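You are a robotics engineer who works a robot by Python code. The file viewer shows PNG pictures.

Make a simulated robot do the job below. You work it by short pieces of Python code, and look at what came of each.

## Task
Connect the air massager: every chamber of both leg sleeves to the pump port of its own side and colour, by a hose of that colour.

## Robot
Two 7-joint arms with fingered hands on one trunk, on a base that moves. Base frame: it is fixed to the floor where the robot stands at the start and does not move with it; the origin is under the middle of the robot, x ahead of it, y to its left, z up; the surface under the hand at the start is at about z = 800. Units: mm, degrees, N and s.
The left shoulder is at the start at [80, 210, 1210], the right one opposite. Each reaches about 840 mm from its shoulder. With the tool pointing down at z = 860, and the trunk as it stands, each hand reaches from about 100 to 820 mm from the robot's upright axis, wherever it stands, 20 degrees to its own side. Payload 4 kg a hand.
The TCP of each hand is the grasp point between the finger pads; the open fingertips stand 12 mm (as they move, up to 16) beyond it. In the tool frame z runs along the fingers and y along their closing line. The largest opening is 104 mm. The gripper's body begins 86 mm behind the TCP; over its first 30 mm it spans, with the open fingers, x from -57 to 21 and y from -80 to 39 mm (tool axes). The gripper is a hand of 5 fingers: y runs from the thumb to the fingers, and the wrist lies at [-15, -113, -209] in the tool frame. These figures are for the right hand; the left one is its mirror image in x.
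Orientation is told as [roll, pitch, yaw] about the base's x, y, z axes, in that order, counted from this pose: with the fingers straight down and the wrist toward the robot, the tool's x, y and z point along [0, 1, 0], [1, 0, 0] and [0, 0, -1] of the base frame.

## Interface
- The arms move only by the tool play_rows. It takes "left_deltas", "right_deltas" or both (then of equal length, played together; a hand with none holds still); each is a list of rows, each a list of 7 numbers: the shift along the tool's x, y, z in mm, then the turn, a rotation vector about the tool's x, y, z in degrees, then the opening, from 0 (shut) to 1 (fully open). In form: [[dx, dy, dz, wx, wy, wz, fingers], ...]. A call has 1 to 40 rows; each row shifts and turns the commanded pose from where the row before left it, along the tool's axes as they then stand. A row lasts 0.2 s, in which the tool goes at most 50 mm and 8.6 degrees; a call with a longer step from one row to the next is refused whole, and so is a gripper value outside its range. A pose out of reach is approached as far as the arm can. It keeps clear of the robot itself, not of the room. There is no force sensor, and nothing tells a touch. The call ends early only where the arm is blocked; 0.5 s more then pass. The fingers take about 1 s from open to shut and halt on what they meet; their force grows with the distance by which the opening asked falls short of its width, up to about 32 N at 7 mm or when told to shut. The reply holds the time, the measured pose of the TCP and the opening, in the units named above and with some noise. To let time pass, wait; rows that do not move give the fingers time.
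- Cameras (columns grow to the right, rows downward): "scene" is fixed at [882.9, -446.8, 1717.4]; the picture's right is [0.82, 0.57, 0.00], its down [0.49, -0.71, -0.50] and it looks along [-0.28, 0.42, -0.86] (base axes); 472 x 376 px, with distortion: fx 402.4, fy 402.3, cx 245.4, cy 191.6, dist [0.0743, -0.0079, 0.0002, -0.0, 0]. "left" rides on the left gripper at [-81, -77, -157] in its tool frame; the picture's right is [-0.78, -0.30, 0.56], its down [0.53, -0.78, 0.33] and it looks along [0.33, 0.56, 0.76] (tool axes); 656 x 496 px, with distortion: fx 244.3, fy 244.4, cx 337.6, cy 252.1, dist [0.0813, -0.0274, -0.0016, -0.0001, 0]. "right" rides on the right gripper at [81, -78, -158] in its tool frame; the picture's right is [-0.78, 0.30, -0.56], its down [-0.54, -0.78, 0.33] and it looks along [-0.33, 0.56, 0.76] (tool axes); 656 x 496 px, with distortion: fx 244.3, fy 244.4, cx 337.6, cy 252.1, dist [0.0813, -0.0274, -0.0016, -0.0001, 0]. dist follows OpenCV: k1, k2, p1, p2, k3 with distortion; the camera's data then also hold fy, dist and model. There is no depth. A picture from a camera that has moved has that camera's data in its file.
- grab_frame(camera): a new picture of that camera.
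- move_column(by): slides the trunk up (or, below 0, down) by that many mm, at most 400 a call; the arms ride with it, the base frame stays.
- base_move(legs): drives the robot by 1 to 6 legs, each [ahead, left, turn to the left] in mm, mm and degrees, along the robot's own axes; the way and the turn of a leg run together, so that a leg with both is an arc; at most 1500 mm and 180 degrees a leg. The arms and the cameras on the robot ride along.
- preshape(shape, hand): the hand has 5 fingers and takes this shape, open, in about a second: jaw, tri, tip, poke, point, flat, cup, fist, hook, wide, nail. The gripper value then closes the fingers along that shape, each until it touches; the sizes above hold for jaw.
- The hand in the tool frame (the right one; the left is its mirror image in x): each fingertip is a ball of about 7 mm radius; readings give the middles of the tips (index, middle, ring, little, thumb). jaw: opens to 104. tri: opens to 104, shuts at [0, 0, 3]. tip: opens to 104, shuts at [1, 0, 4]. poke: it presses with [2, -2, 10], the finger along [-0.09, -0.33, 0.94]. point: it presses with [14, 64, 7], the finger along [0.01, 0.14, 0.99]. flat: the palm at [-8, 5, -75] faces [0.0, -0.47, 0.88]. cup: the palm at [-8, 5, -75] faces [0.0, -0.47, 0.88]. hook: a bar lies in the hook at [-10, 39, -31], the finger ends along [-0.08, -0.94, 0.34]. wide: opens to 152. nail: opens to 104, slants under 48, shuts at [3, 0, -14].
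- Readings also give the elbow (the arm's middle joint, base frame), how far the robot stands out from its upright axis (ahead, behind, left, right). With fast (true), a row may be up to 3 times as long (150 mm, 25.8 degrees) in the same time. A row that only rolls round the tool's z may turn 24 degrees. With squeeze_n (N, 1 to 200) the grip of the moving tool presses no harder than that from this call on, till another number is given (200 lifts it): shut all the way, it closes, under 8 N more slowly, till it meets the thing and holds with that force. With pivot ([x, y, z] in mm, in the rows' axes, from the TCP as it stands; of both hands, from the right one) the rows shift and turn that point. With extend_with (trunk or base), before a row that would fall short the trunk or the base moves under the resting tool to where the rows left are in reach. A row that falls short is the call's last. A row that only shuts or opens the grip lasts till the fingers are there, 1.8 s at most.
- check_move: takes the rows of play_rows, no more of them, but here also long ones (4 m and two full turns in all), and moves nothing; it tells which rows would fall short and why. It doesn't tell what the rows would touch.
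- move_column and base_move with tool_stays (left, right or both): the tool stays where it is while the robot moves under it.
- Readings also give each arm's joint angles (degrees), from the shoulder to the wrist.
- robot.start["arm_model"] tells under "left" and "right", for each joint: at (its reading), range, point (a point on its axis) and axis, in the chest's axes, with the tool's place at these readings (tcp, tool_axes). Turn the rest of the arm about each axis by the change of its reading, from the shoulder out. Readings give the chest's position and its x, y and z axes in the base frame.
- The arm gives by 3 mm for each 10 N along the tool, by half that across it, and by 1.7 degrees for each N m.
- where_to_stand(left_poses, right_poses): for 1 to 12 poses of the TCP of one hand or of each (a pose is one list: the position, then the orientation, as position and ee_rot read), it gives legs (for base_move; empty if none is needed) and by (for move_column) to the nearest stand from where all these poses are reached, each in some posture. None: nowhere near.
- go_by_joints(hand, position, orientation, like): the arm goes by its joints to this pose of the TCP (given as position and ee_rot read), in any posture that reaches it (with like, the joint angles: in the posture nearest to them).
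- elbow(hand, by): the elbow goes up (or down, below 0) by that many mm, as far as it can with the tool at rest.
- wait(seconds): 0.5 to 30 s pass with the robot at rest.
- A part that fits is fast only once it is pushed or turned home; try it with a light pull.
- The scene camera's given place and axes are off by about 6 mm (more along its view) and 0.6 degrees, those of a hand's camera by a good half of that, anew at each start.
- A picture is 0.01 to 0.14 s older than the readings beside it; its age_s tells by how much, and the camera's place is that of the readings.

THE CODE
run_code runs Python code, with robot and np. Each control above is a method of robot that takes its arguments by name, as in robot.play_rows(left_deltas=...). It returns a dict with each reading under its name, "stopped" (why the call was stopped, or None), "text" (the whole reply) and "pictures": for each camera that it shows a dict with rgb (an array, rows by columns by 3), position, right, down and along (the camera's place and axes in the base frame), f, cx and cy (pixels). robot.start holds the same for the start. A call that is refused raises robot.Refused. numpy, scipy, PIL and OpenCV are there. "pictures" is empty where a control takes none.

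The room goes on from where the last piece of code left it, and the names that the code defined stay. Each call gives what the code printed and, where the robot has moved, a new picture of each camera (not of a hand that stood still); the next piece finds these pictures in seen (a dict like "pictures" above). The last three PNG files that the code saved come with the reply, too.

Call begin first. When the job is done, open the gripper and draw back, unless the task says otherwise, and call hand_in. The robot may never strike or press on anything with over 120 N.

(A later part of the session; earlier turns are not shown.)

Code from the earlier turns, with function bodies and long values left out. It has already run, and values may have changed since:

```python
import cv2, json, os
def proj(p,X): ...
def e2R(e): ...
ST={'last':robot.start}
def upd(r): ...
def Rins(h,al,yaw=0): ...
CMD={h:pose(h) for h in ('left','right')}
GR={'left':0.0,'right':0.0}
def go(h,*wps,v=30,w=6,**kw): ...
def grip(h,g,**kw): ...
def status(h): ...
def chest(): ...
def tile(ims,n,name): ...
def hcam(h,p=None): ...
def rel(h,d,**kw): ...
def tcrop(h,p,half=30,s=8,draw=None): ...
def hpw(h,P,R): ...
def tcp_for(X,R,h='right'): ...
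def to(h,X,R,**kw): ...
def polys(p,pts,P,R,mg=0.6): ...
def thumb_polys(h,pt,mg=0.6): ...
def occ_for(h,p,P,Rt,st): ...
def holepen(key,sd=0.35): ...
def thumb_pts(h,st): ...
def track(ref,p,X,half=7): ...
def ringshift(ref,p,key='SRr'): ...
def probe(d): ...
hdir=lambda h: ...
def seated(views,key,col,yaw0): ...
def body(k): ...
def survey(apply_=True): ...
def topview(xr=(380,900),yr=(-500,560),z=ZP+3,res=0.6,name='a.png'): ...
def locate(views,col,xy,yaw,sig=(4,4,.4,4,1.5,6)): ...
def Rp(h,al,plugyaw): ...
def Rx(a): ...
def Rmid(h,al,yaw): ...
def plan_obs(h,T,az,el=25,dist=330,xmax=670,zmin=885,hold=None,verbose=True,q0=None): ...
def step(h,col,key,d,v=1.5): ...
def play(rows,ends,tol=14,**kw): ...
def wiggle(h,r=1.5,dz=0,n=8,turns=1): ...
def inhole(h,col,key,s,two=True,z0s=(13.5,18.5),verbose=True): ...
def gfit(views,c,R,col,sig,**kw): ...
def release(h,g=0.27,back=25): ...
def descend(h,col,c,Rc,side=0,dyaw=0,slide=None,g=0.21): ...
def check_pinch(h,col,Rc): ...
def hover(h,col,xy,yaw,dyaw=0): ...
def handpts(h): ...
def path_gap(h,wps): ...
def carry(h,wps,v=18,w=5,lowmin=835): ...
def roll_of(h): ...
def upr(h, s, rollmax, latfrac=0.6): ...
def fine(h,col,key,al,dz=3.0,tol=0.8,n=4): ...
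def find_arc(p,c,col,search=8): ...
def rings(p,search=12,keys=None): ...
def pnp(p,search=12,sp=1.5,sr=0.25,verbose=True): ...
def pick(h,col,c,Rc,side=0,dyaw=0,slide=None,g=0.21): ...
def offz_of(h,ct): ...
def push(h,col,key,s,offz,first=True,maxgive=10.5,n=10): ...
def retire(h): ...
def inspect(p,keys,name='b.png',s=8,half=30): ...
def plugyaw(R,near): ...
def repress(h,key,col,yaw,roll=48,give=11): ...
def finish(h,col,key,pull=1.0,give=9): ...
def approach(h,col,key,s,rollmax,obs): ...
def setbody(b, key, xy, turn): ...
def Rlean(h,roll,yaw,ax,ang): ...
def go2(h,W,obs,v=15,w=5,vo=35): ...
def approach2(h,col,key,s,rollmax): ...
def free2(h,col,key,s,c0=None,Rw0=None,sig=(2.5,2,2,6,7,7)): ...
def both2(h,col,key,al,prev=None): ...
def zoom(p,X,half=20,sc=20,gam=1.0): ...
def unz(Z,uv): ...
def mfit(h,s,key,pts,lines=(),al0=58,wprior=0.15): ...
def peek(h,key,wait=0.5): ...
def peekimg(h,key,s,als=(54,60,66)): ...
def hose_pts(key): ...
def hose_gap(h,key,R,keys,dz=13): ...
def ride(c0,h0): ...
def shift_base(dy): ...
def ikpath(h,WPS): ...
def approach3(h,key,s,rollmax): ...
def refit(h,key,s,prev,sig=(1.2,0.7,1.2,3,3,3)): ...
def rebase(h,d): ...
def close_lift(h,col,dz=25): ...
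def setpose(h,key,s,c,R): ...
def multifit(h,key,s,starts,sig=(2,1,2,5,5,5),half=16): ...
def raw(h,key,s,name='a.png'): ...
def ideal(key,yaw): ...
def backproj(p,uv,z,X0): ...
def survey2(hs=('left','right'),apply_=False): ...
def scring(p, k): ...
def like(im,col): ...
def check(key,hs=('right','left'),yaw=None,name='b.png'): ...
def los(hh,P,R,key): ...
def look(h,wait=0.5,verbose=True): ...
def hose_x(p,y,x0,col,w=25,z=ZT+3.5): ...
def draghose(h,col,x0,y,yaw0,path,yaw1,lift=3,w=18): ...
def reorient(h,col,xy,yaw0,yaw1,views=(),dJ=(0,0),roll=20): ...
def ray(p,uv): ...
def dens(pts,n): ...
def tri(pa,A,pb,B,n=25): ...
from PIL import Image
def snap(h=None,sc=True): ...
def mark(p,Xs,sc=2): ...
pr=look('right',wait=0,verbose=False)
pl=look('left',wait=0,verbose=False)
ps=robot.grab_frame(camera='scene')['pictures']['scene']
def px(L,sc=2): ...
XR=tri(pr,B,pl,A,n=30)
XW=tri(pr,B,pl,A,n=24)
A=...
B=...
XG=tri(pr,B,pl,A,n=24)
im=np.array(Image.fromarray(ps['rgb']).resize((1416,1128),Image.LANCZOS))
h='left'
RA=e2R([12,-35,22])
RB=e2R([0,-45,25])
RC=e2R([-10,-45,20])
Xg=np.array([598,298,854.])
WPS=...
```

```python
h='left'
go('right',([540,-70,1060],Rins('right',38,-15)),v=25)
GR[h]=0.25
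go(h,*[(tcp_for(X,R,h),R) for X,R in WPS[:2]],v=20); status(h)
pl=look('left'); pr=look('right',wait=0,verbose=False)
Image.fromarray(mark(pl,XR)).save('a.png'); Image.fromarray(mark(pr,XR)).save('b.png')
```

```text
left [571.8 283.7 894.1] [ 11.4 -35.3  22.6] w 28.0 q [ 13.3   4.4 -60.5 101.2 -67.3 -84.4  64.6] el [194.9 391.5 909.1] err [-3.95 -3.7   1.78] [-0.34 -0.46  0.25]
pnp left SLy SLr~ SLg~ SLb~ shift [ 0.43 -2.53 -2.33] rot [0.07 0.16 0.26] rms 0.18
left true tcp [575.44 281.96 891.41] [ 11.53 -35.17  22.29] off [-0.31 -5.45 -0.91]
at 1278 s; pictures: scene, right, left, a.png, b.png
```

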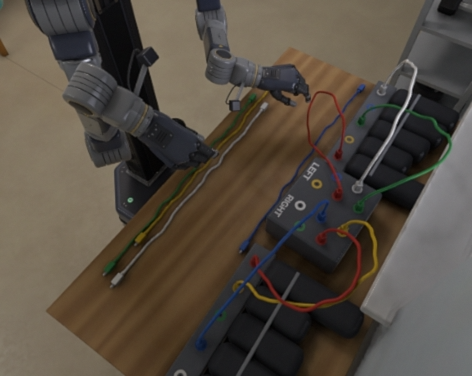

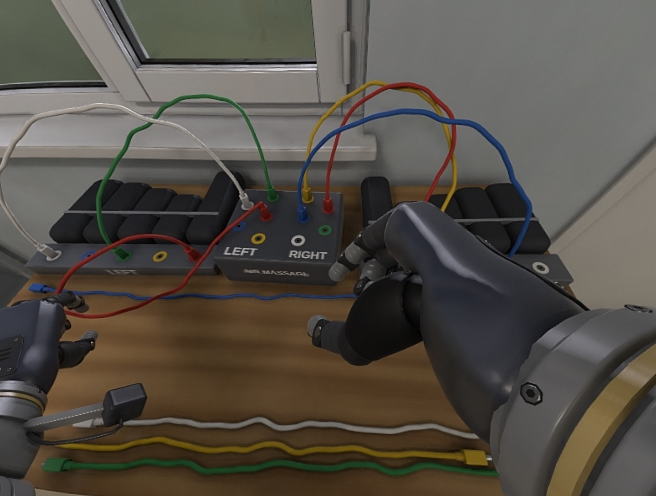

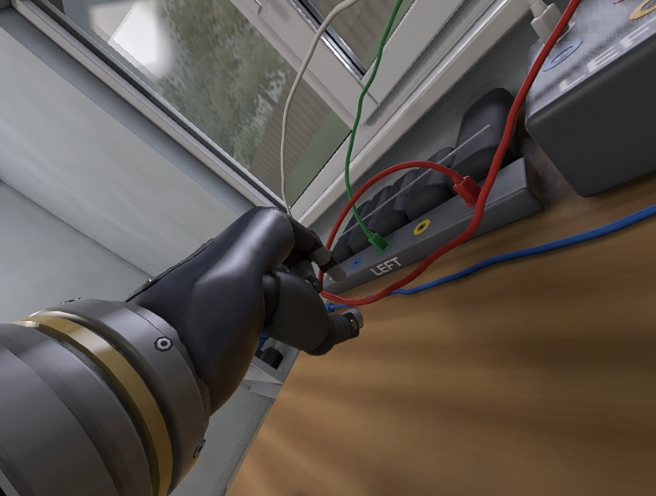

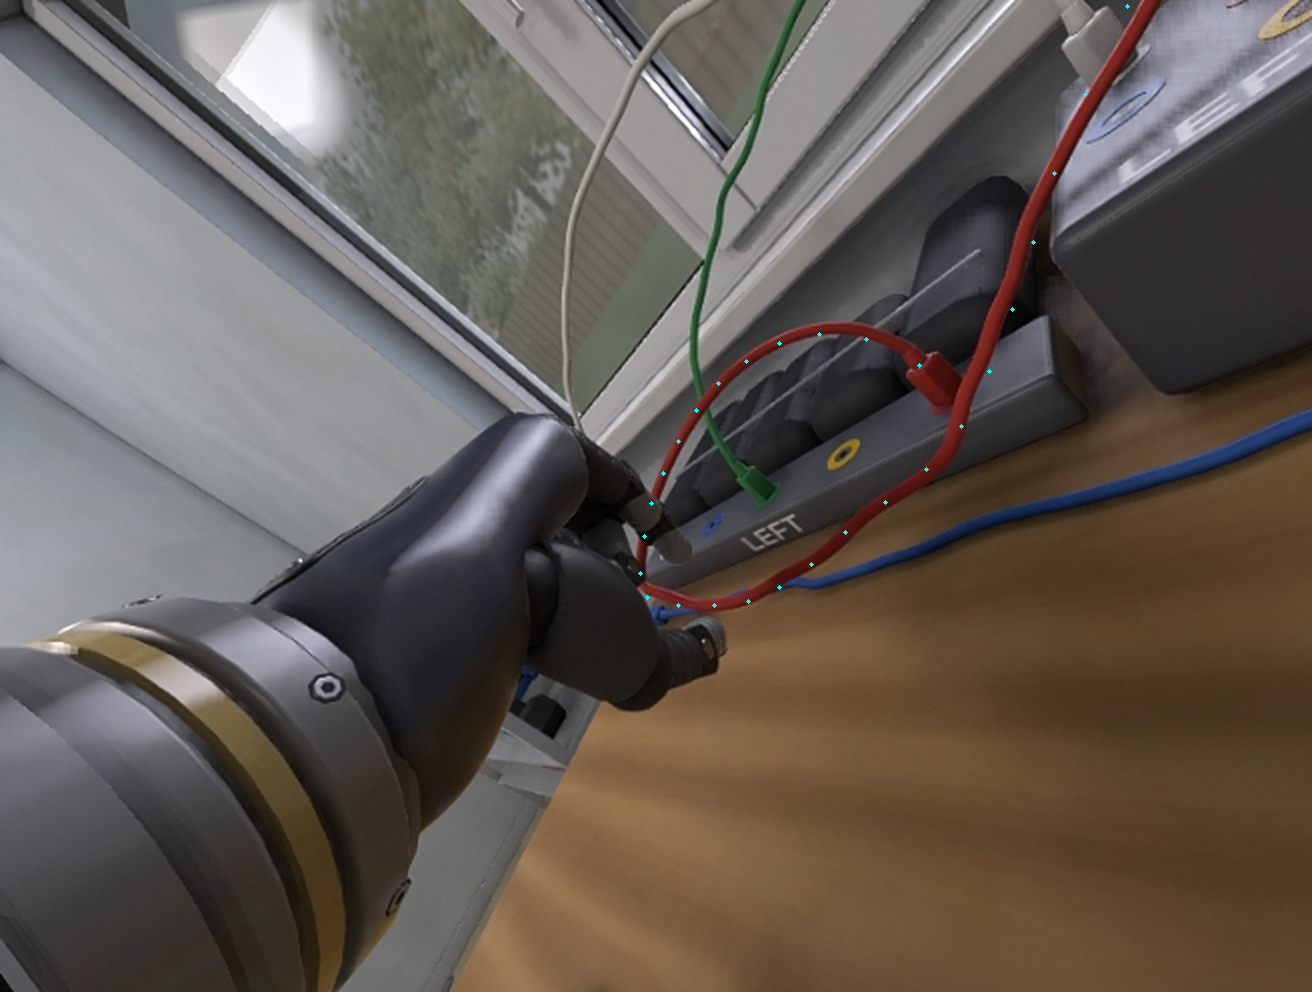

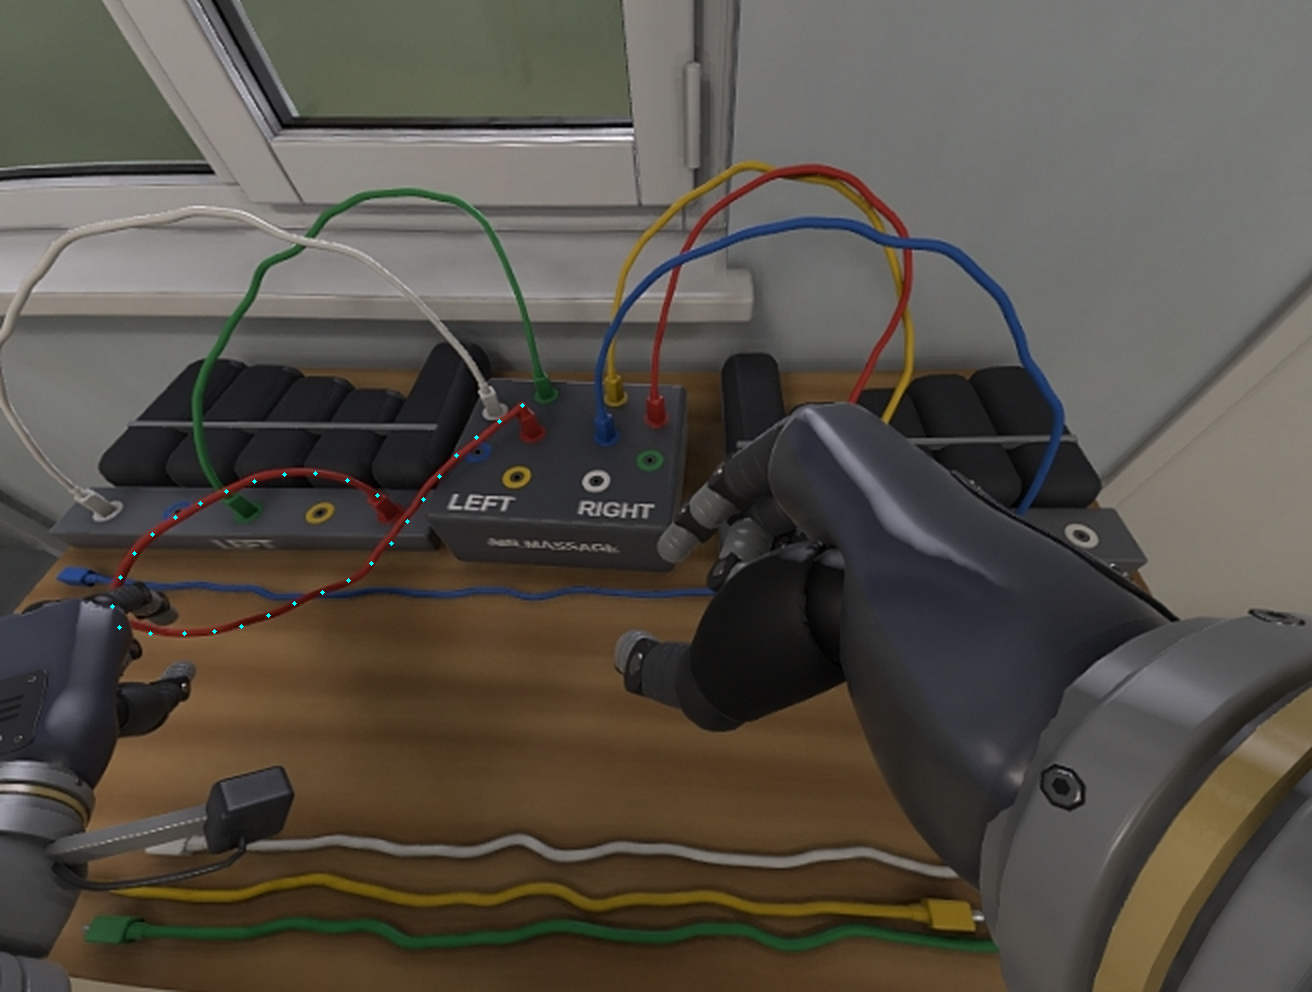

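```python
h='left'
to(h,Xg+[0.5,0,0],RA,v=8); upd(robot.wait(seconds=0.5)); look(h); a=tcrop(h,hcam(h),40,6)
grip(h,0,squeeze_n=5); b=tcrop(h,hcam(h),40,6)
carry(h,WPS[3:6],v=14); upd(robot.wait(seconds=0.5)); d_=tcrop(h,hcam(h),40,6)
tile([a,b,d_],3,'a.png'); Image.fromarray(hcam('right')['rgb']).resize((1312,992),Image.LANCZOS).save('b.png')
```

```text
pnp left SLy SLr~ SLg~ shift [-0.85 -1.33 -1.2 ] rot [-0.01  0.07  0.2 ] rms 0.13
left true tcp [596.89 294.74 857.43] [ 11.49 -34.99  22.3 ] off [ 0.33 -6.11 -0.79]
path gap, low 138 895
left [ 756.3  235.3 1065.4] [-10.7 -45.1  20.6] w 0.0 q [  7.5  41.2 -48.7  92.4 -35.7 -69.6  64.4] el [364.4 411.5 977.8] err [-0.08  1.38  2.48] [-0.43 -0.27  0.1 ]
at 1289 s; pictures: scene, left, a.png, b.png
```

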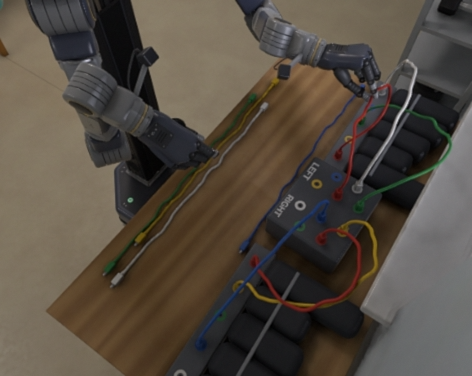

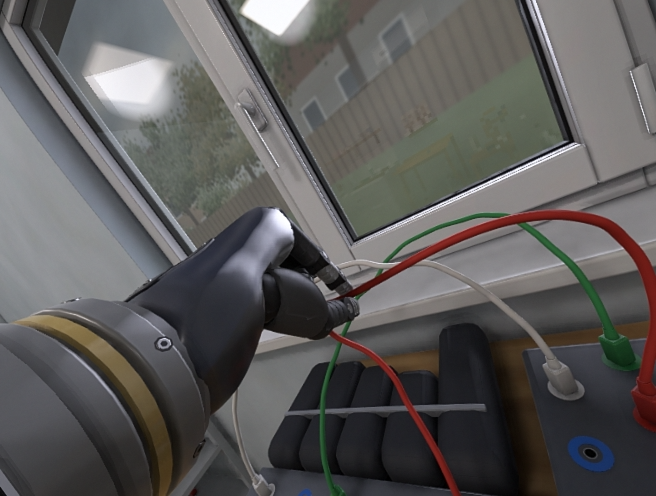

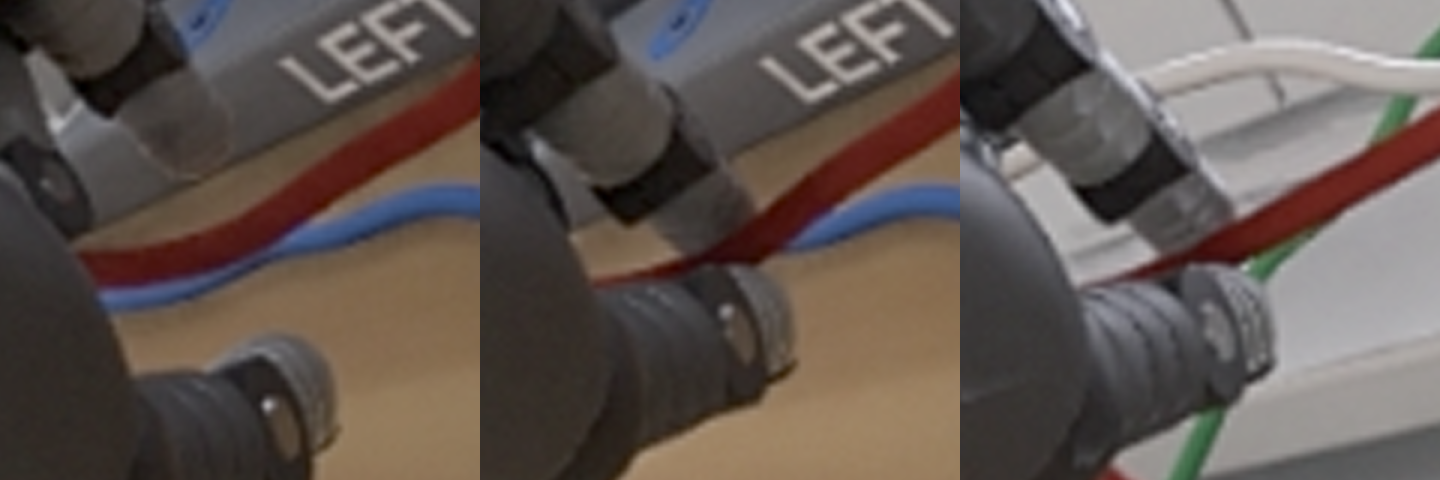

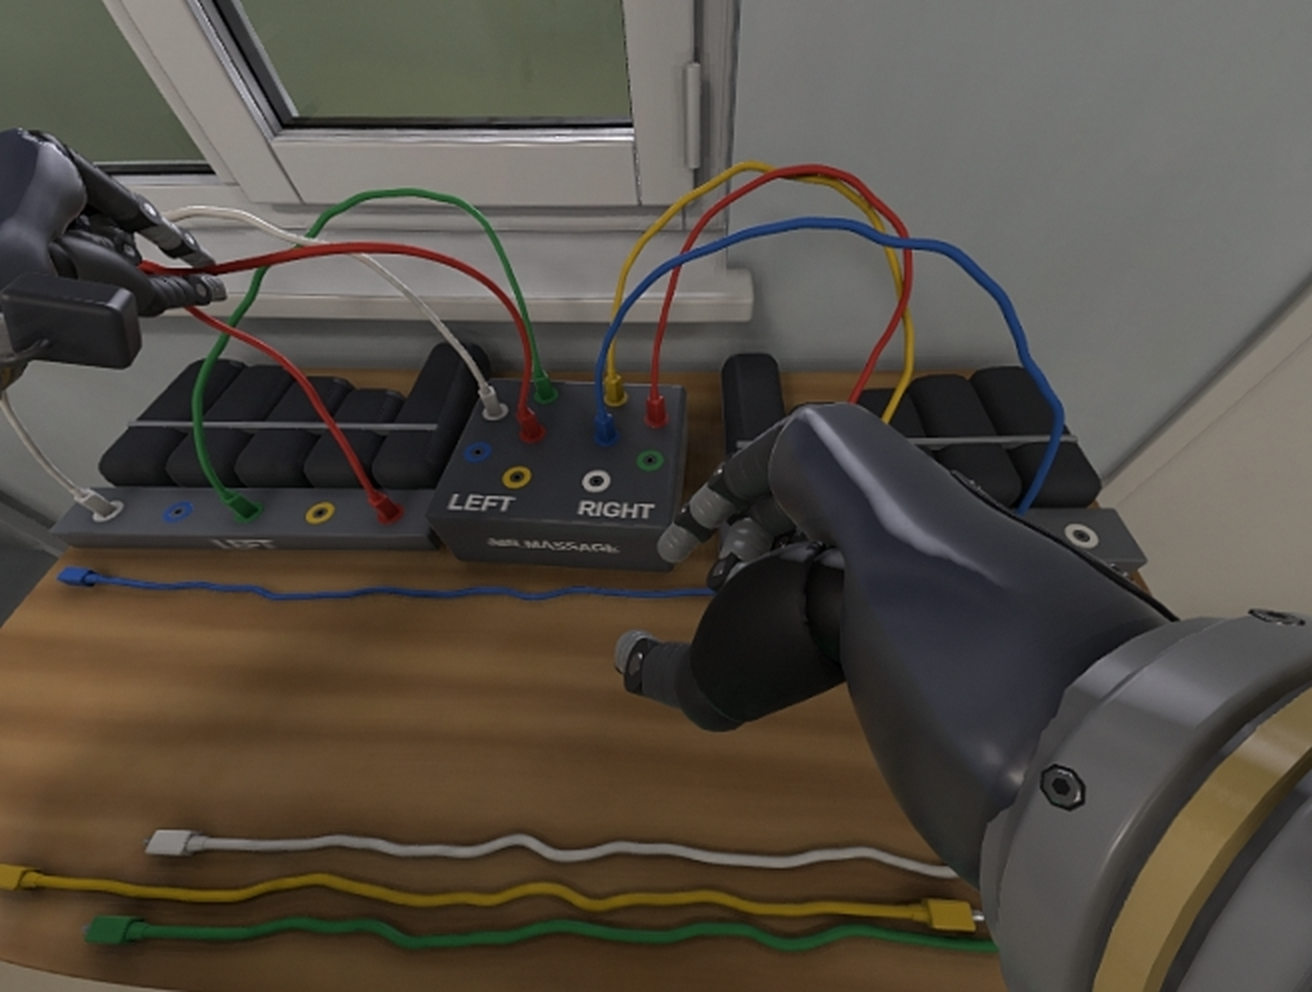

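```python
h='left'
carry(h,[([805,245,1005],RC),([850,265,945],RB)],v=10); upd(robot.wait(seconds=0.5)); snap()
```

```text
path gap, low 179 965
left [848.6 263.3 951. ] [ -0.4 -45.3  25.5] w 0.0 q [ -3.4  48.8 -46.6  51.9 -48.3 -63.4  86.6] el [ 402.7  372.7 1000.7] err [1.74 0.43 3.1 ] [-0.13 -0.39  0.22]
at 1293 s; pictures: scene, left, a.png, b.png, c.png
```

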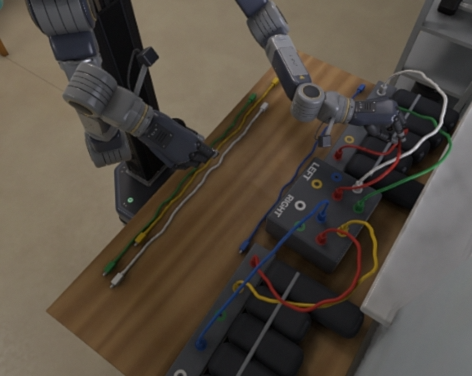

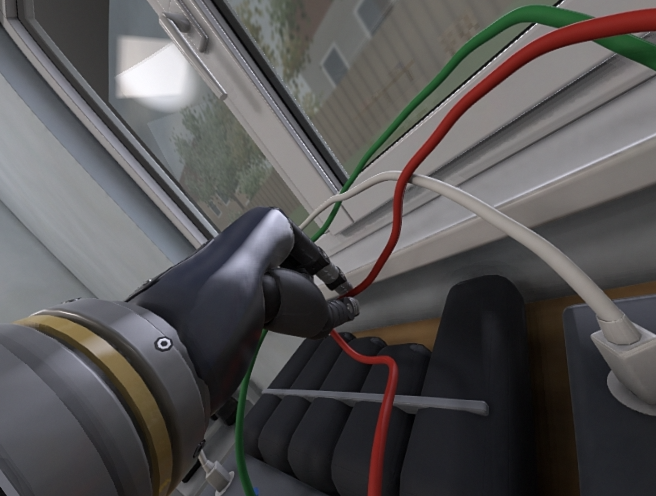

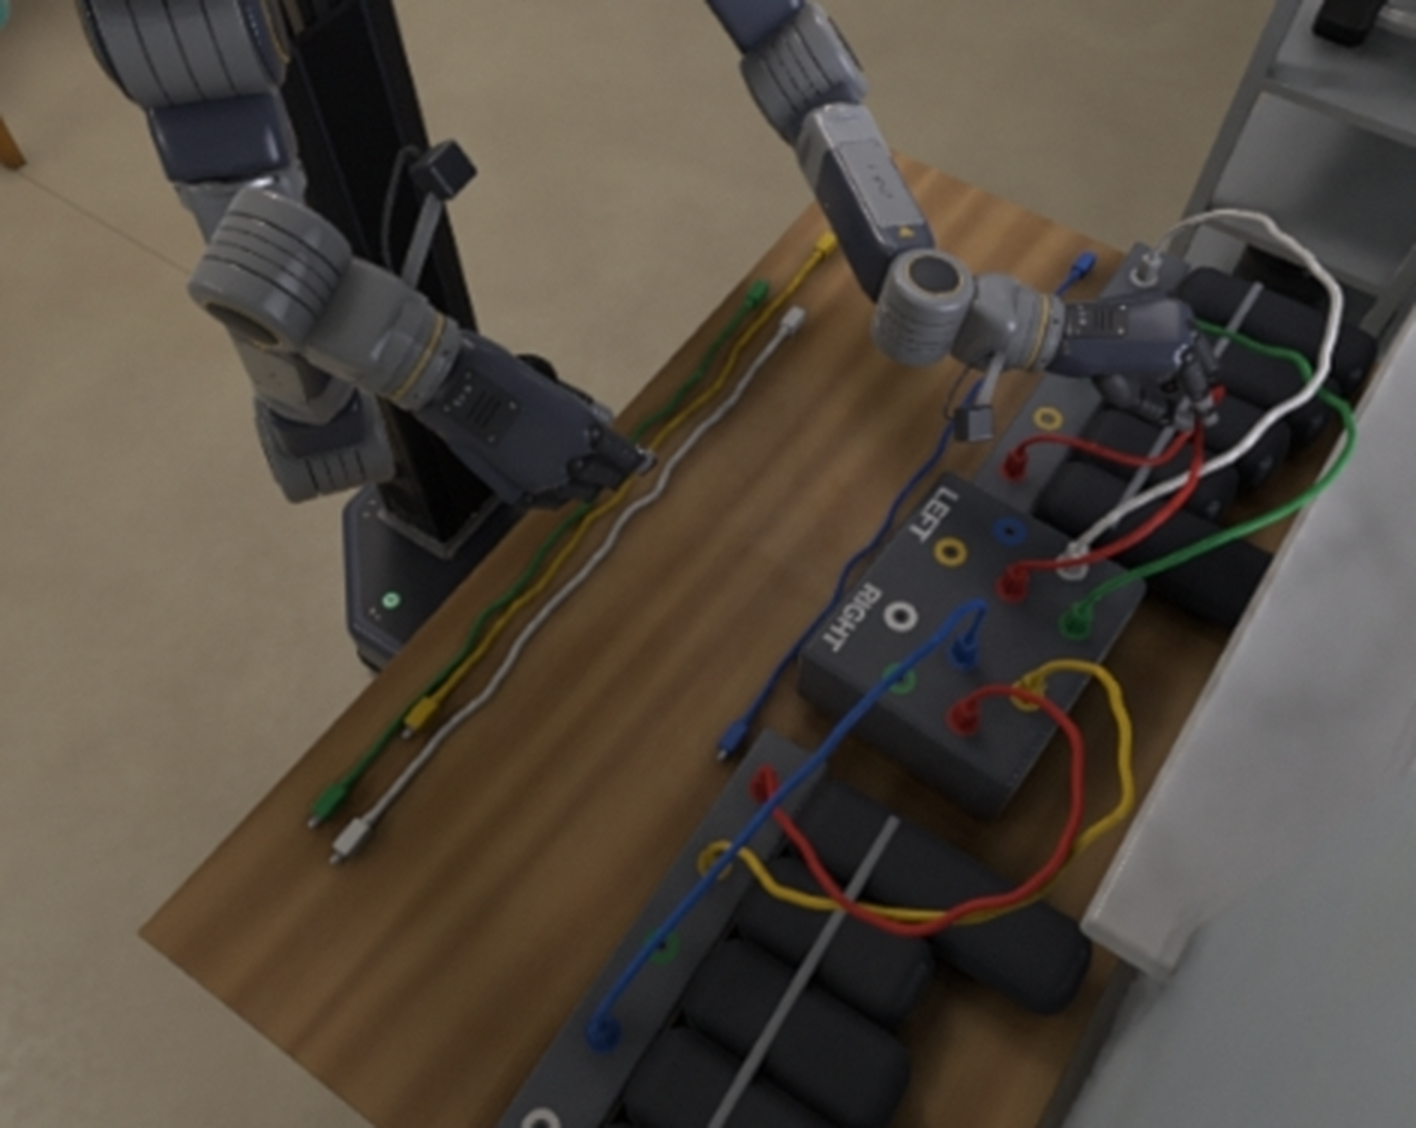

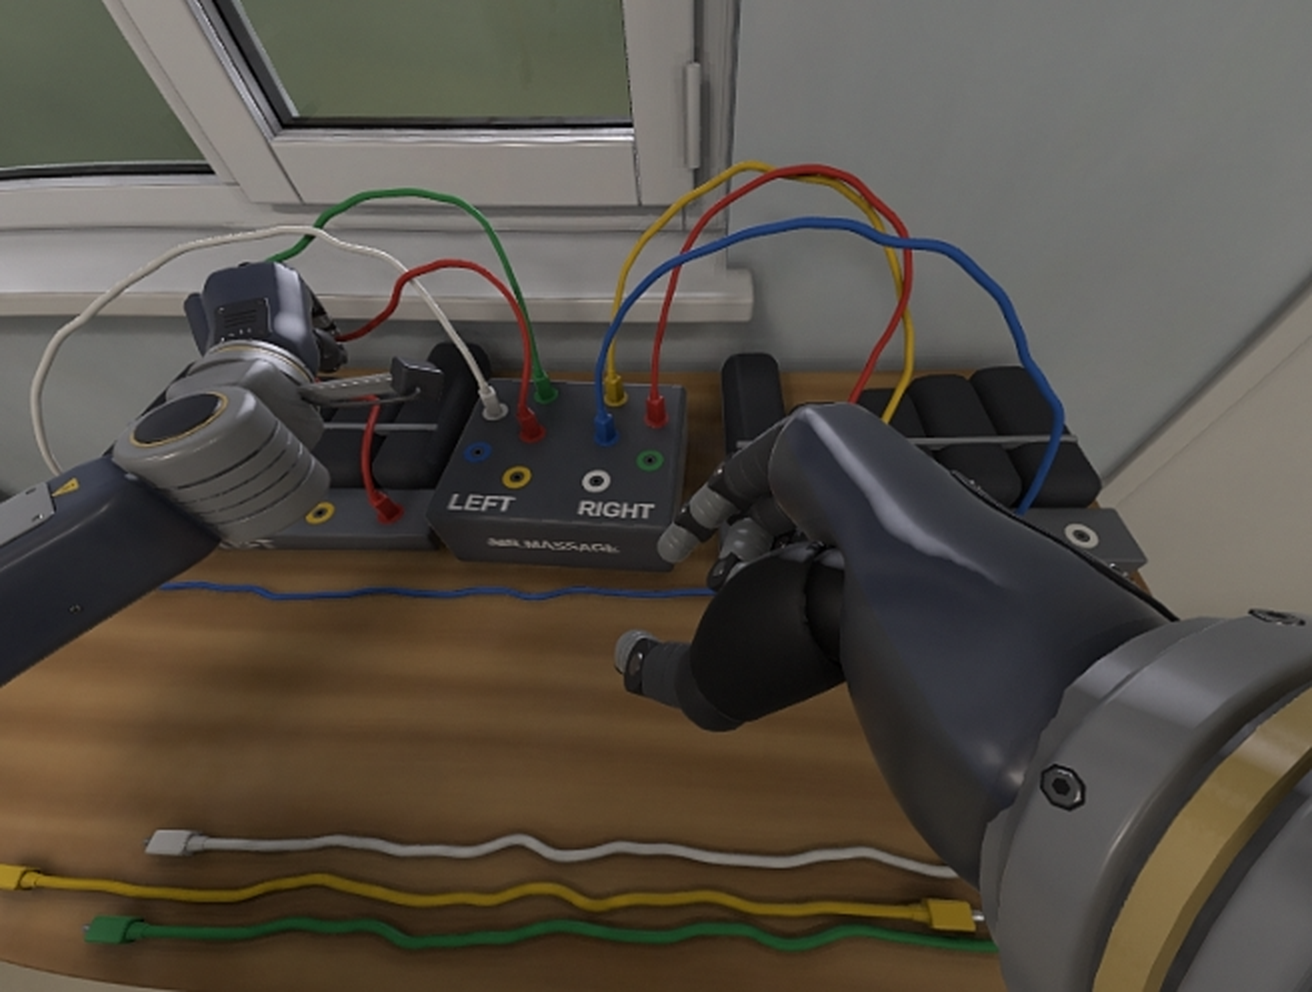

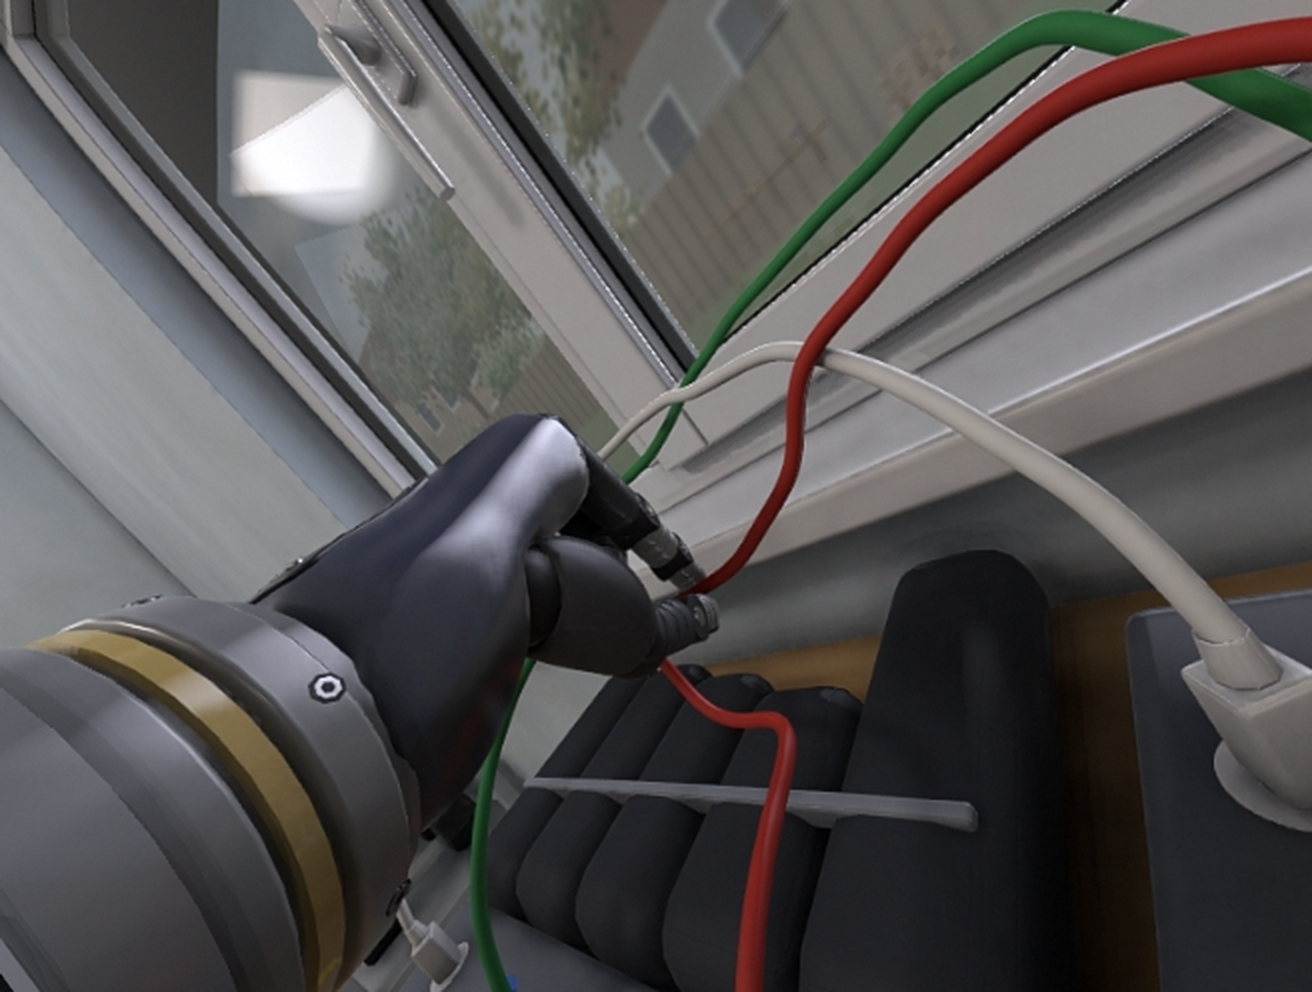

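```python
h='left'
carry(h,[([880,295,908],RB)],v=8); upd(robot.wait(seconds=0.5))
grip(h,0.25,squeeze_n=200); upd(robot.wait(seconds=1.5))
Image.fromarray(hcam('left')['rgb']).resize((1312,992),Image.LANCZOS).save('a.png')
rel(h,-30*CMD[h][1][:,2]+[-10,-5,0],v=6); upd(robot.wait(seconds=1.0)); snap(sc=False)
```

```text
path gap, low 208 928
left [879.3 293.  914.5] [ -0.4 -45.2  25.5] w 0.0 q [ -3.5  51.4 -47.1  38.9 -51.2 -55.5  95.8] el [ 413.9  373.5 1012.3] err [2.44 0.13 3.6 ] [-0.17 -0.3   0.22]
at 1302 s; pictures: scene, left, a.png, b.png, c.png
```

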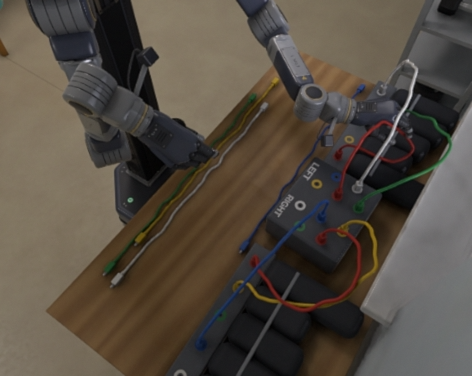

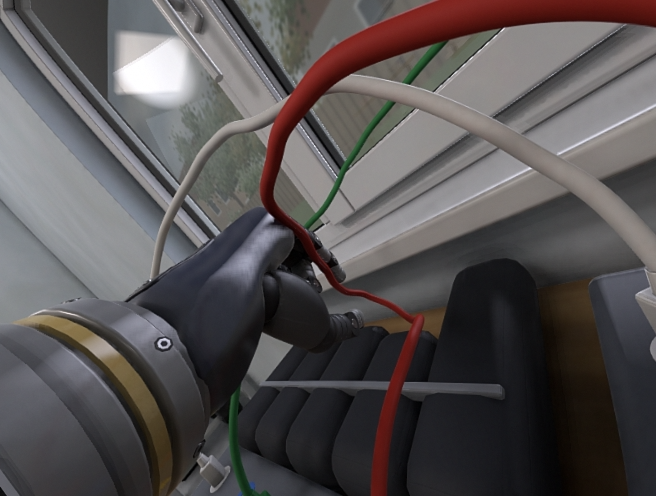

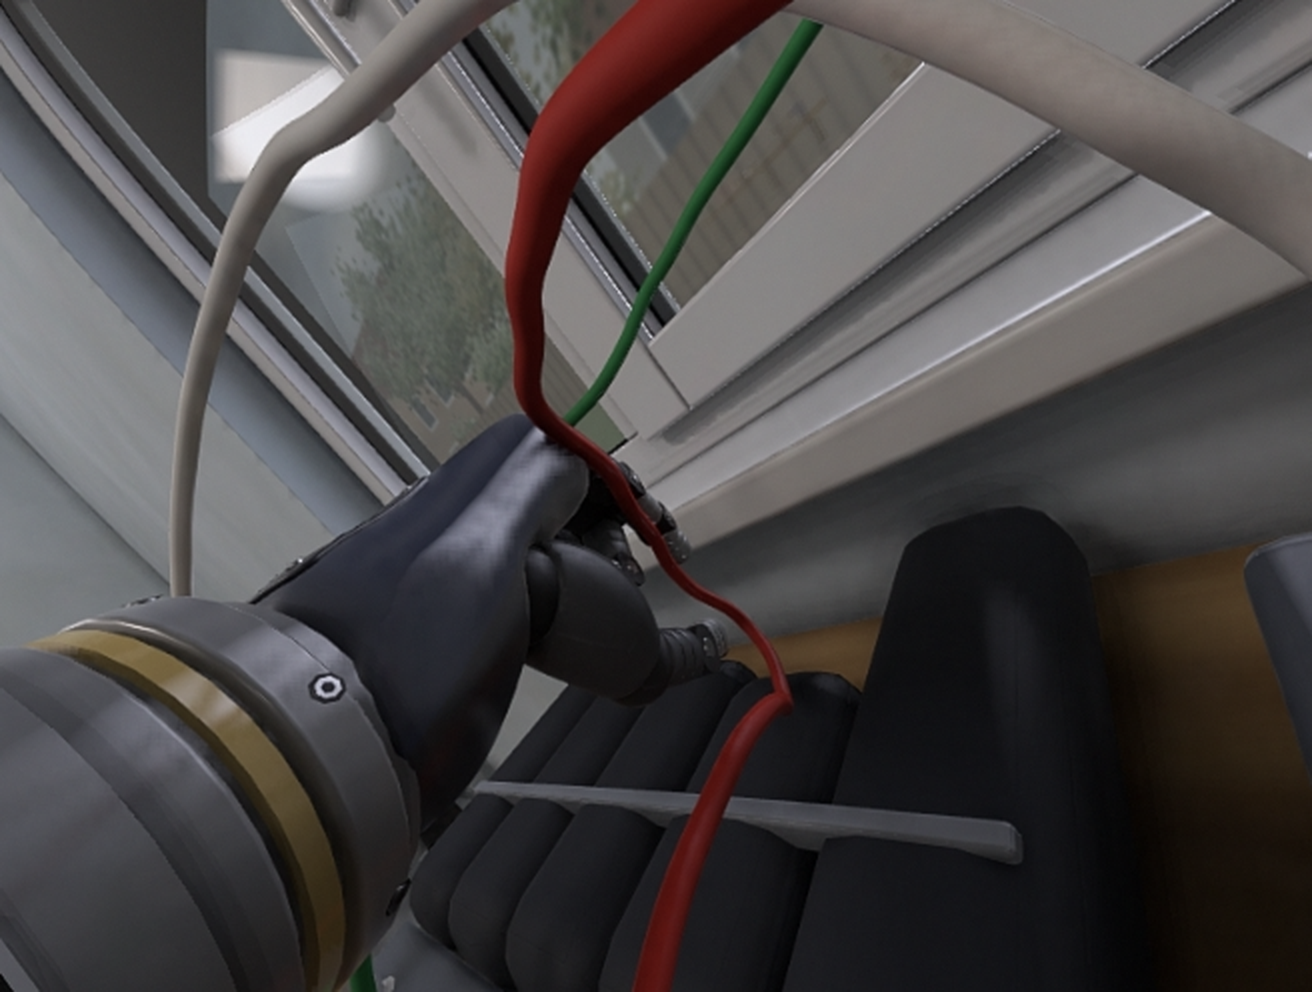

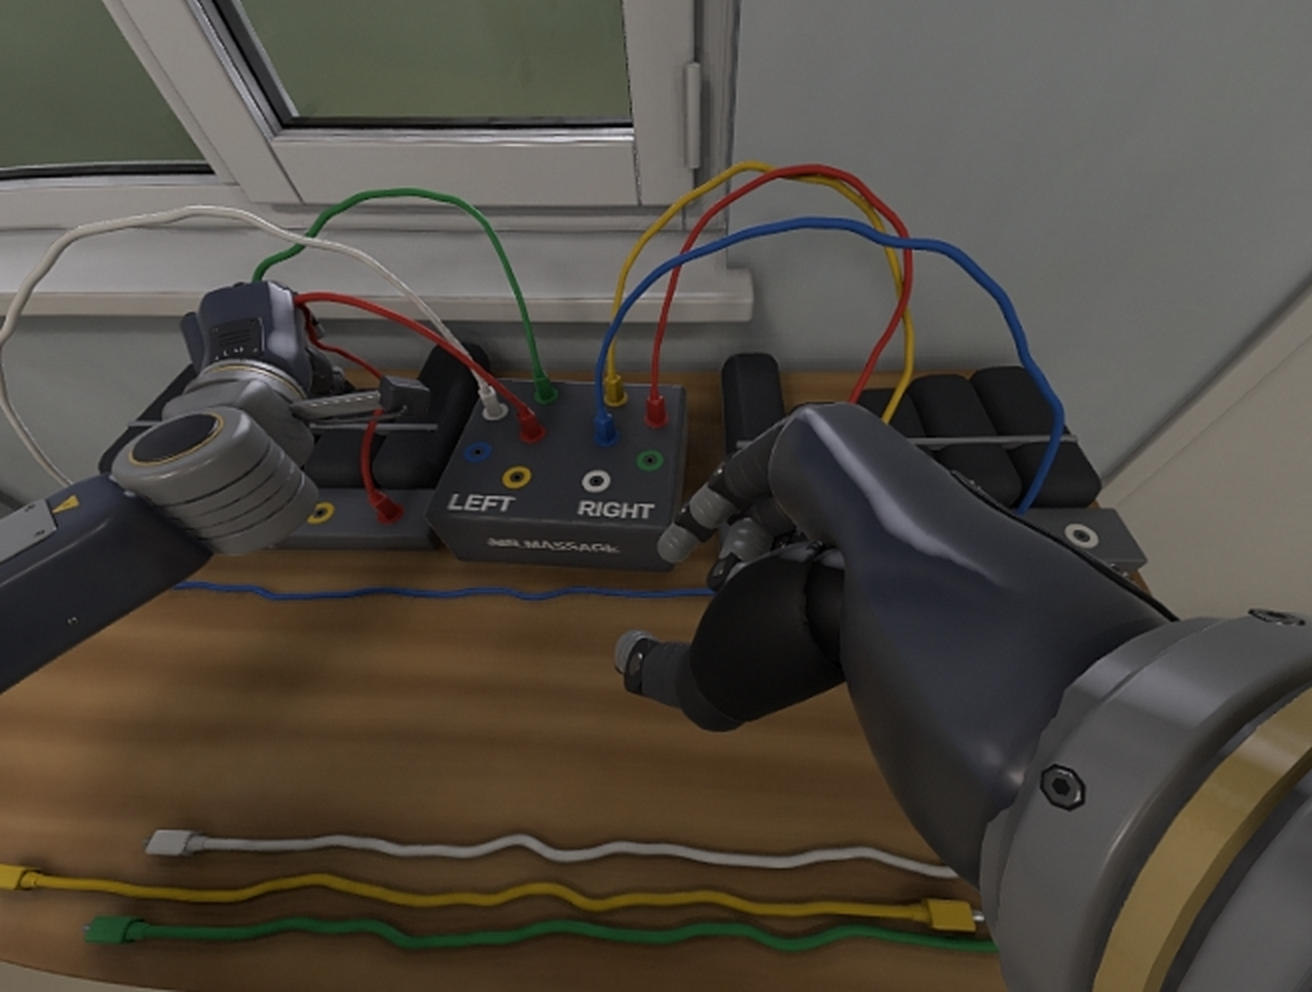

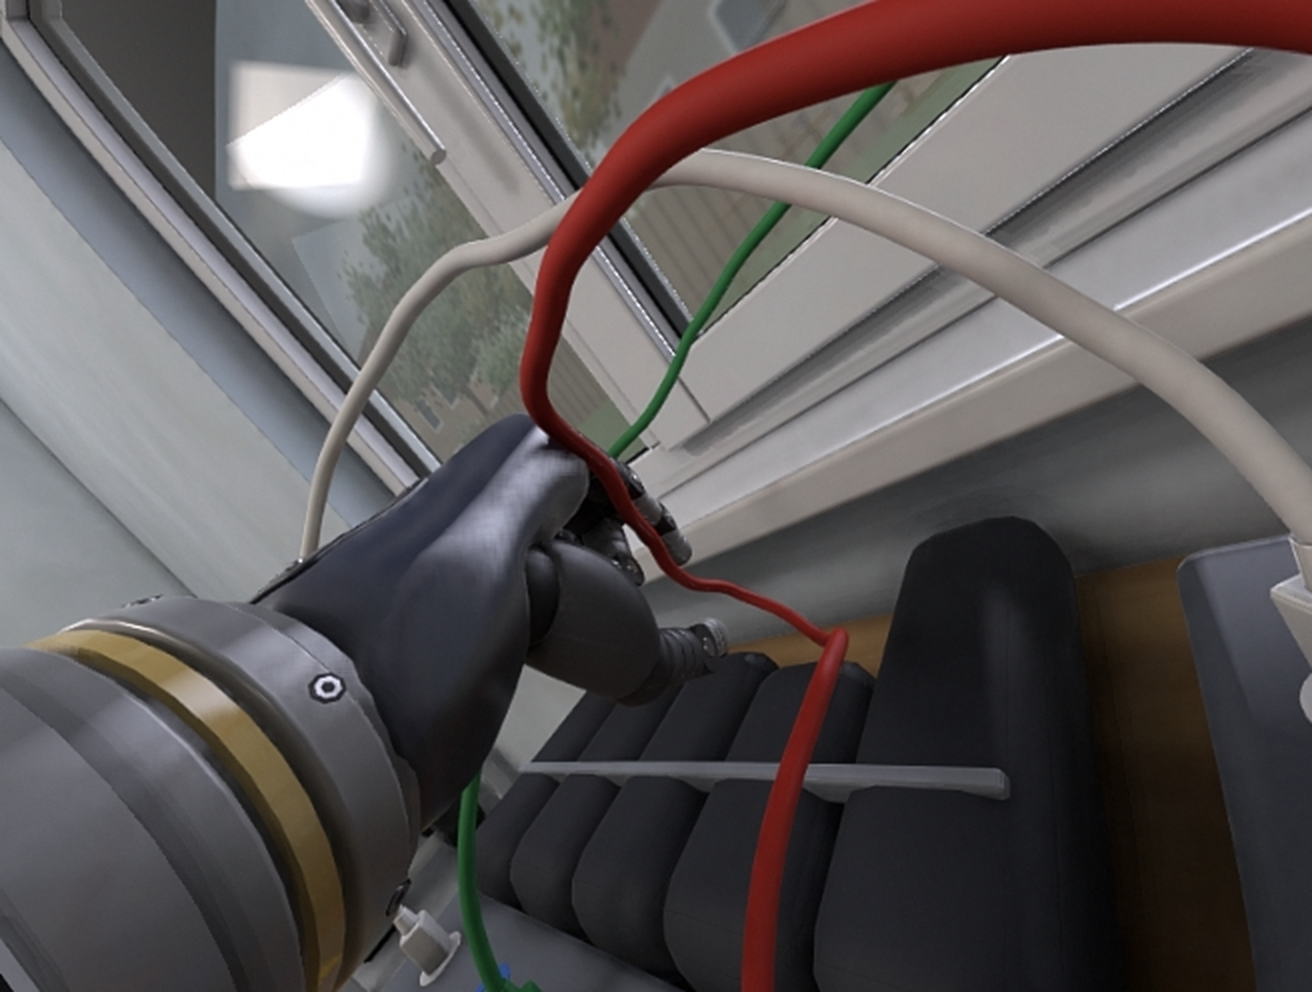

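```python
pr=look('right',wait=0,verbose=False); pl=look('left',wait=0,verbose=False); ps=robot.grab_frame(camera='scene')['pictures']['scene']
Image.fromarray(ps['rgb'][50:230,290:470]).resize((1440,1440),Image.LANCZOS).save('a.png')
A=px([(520,400),(470,360),(420,328),(370,306),(320,297),(300,298),(312,318),(312,338),(345,355),(382,378),(378,415),(366,450),(372,490)])
B=px([(1312,20),(1100,5),(900,40),(720,100),(610,180),(555,280),(535,380),(560,430),(620,490),(680,575),(740,590),(800,622),(840,640),(815,710),(780,810),(760,900),(758,990)])
X_=tri(pl,B,pr,A,n=24)
arc=np.r_[0,np.cumsum(np.linalg.norm(np.diff(X_,axis=0),axis=1))]; print(' '.join('%d:(%d,%d,%d)'%(a_,*x_) for a_,x_ in zip(arc,X_))); status('left')
```

```text
0:(872,99,978) 10:(874,105,986) 21:(875,112,994) 33:(875,120,1002) 44:(875,129,1010) 57:(873,139,1018) 71:(871,150,1025) 86:(867,162,1033) 101:(861,176,1039) 118:(854,190,1044) 135:(846,205,1044) 153:(837,220,1039) 173:(828,235,1030) 193:(822,246,1014) 214:(824,246,993) 241:(830,255,968) 267:(833,256,943) 294:(844,246,921) 319:(844,229,902) 341:(824,228,896) 368:(797,228,898) 383:(782,232,893) 398:(769,234,888) 410:(758,232,883)
left [848.  279.  935.7] [ -0.4 -45.2  25.5] w 25.7 q [ -0.7  47.5 -48.6  51.9 -48.7 -61.8  88.5] el [398.4 384.  997.2] err [0.37 0.09 3.59] [-0.17 -0.3   0.22]
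at 1302 s; pictures: a.png
```

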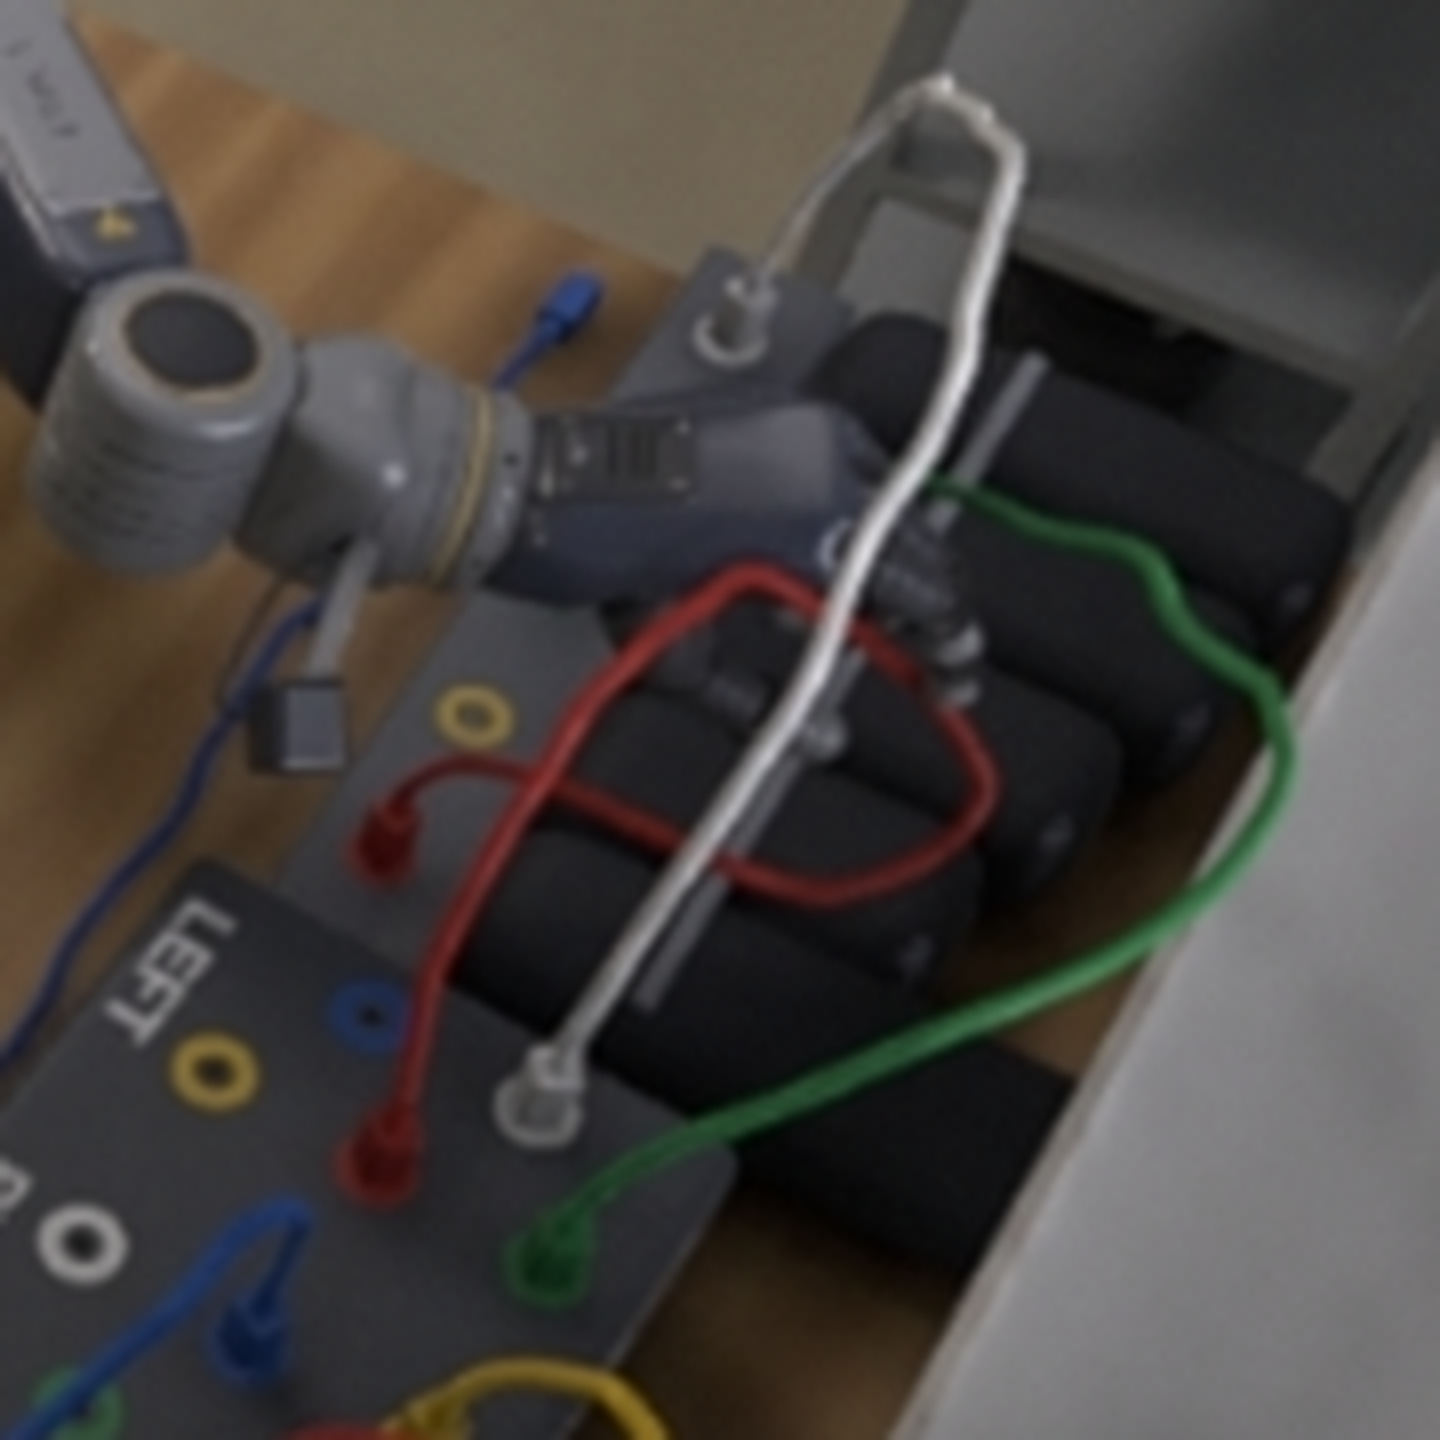

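```python
h='left'
go(h,([818,280,958],),([785,280,995],),v=5); upd(robot.wait(seconds=1.0))
ps=robot.grab_frame(camera='scene')['pictures']['scene']
Image.fromarray(ps['rgb'][50:230,290:470]).resize((1080,1080),Image.LANCZOS).save('a.png'); snap(sc=False)
```

```text
at 1307 s; pictures: scene, left, a.png, b.png, c.png
```

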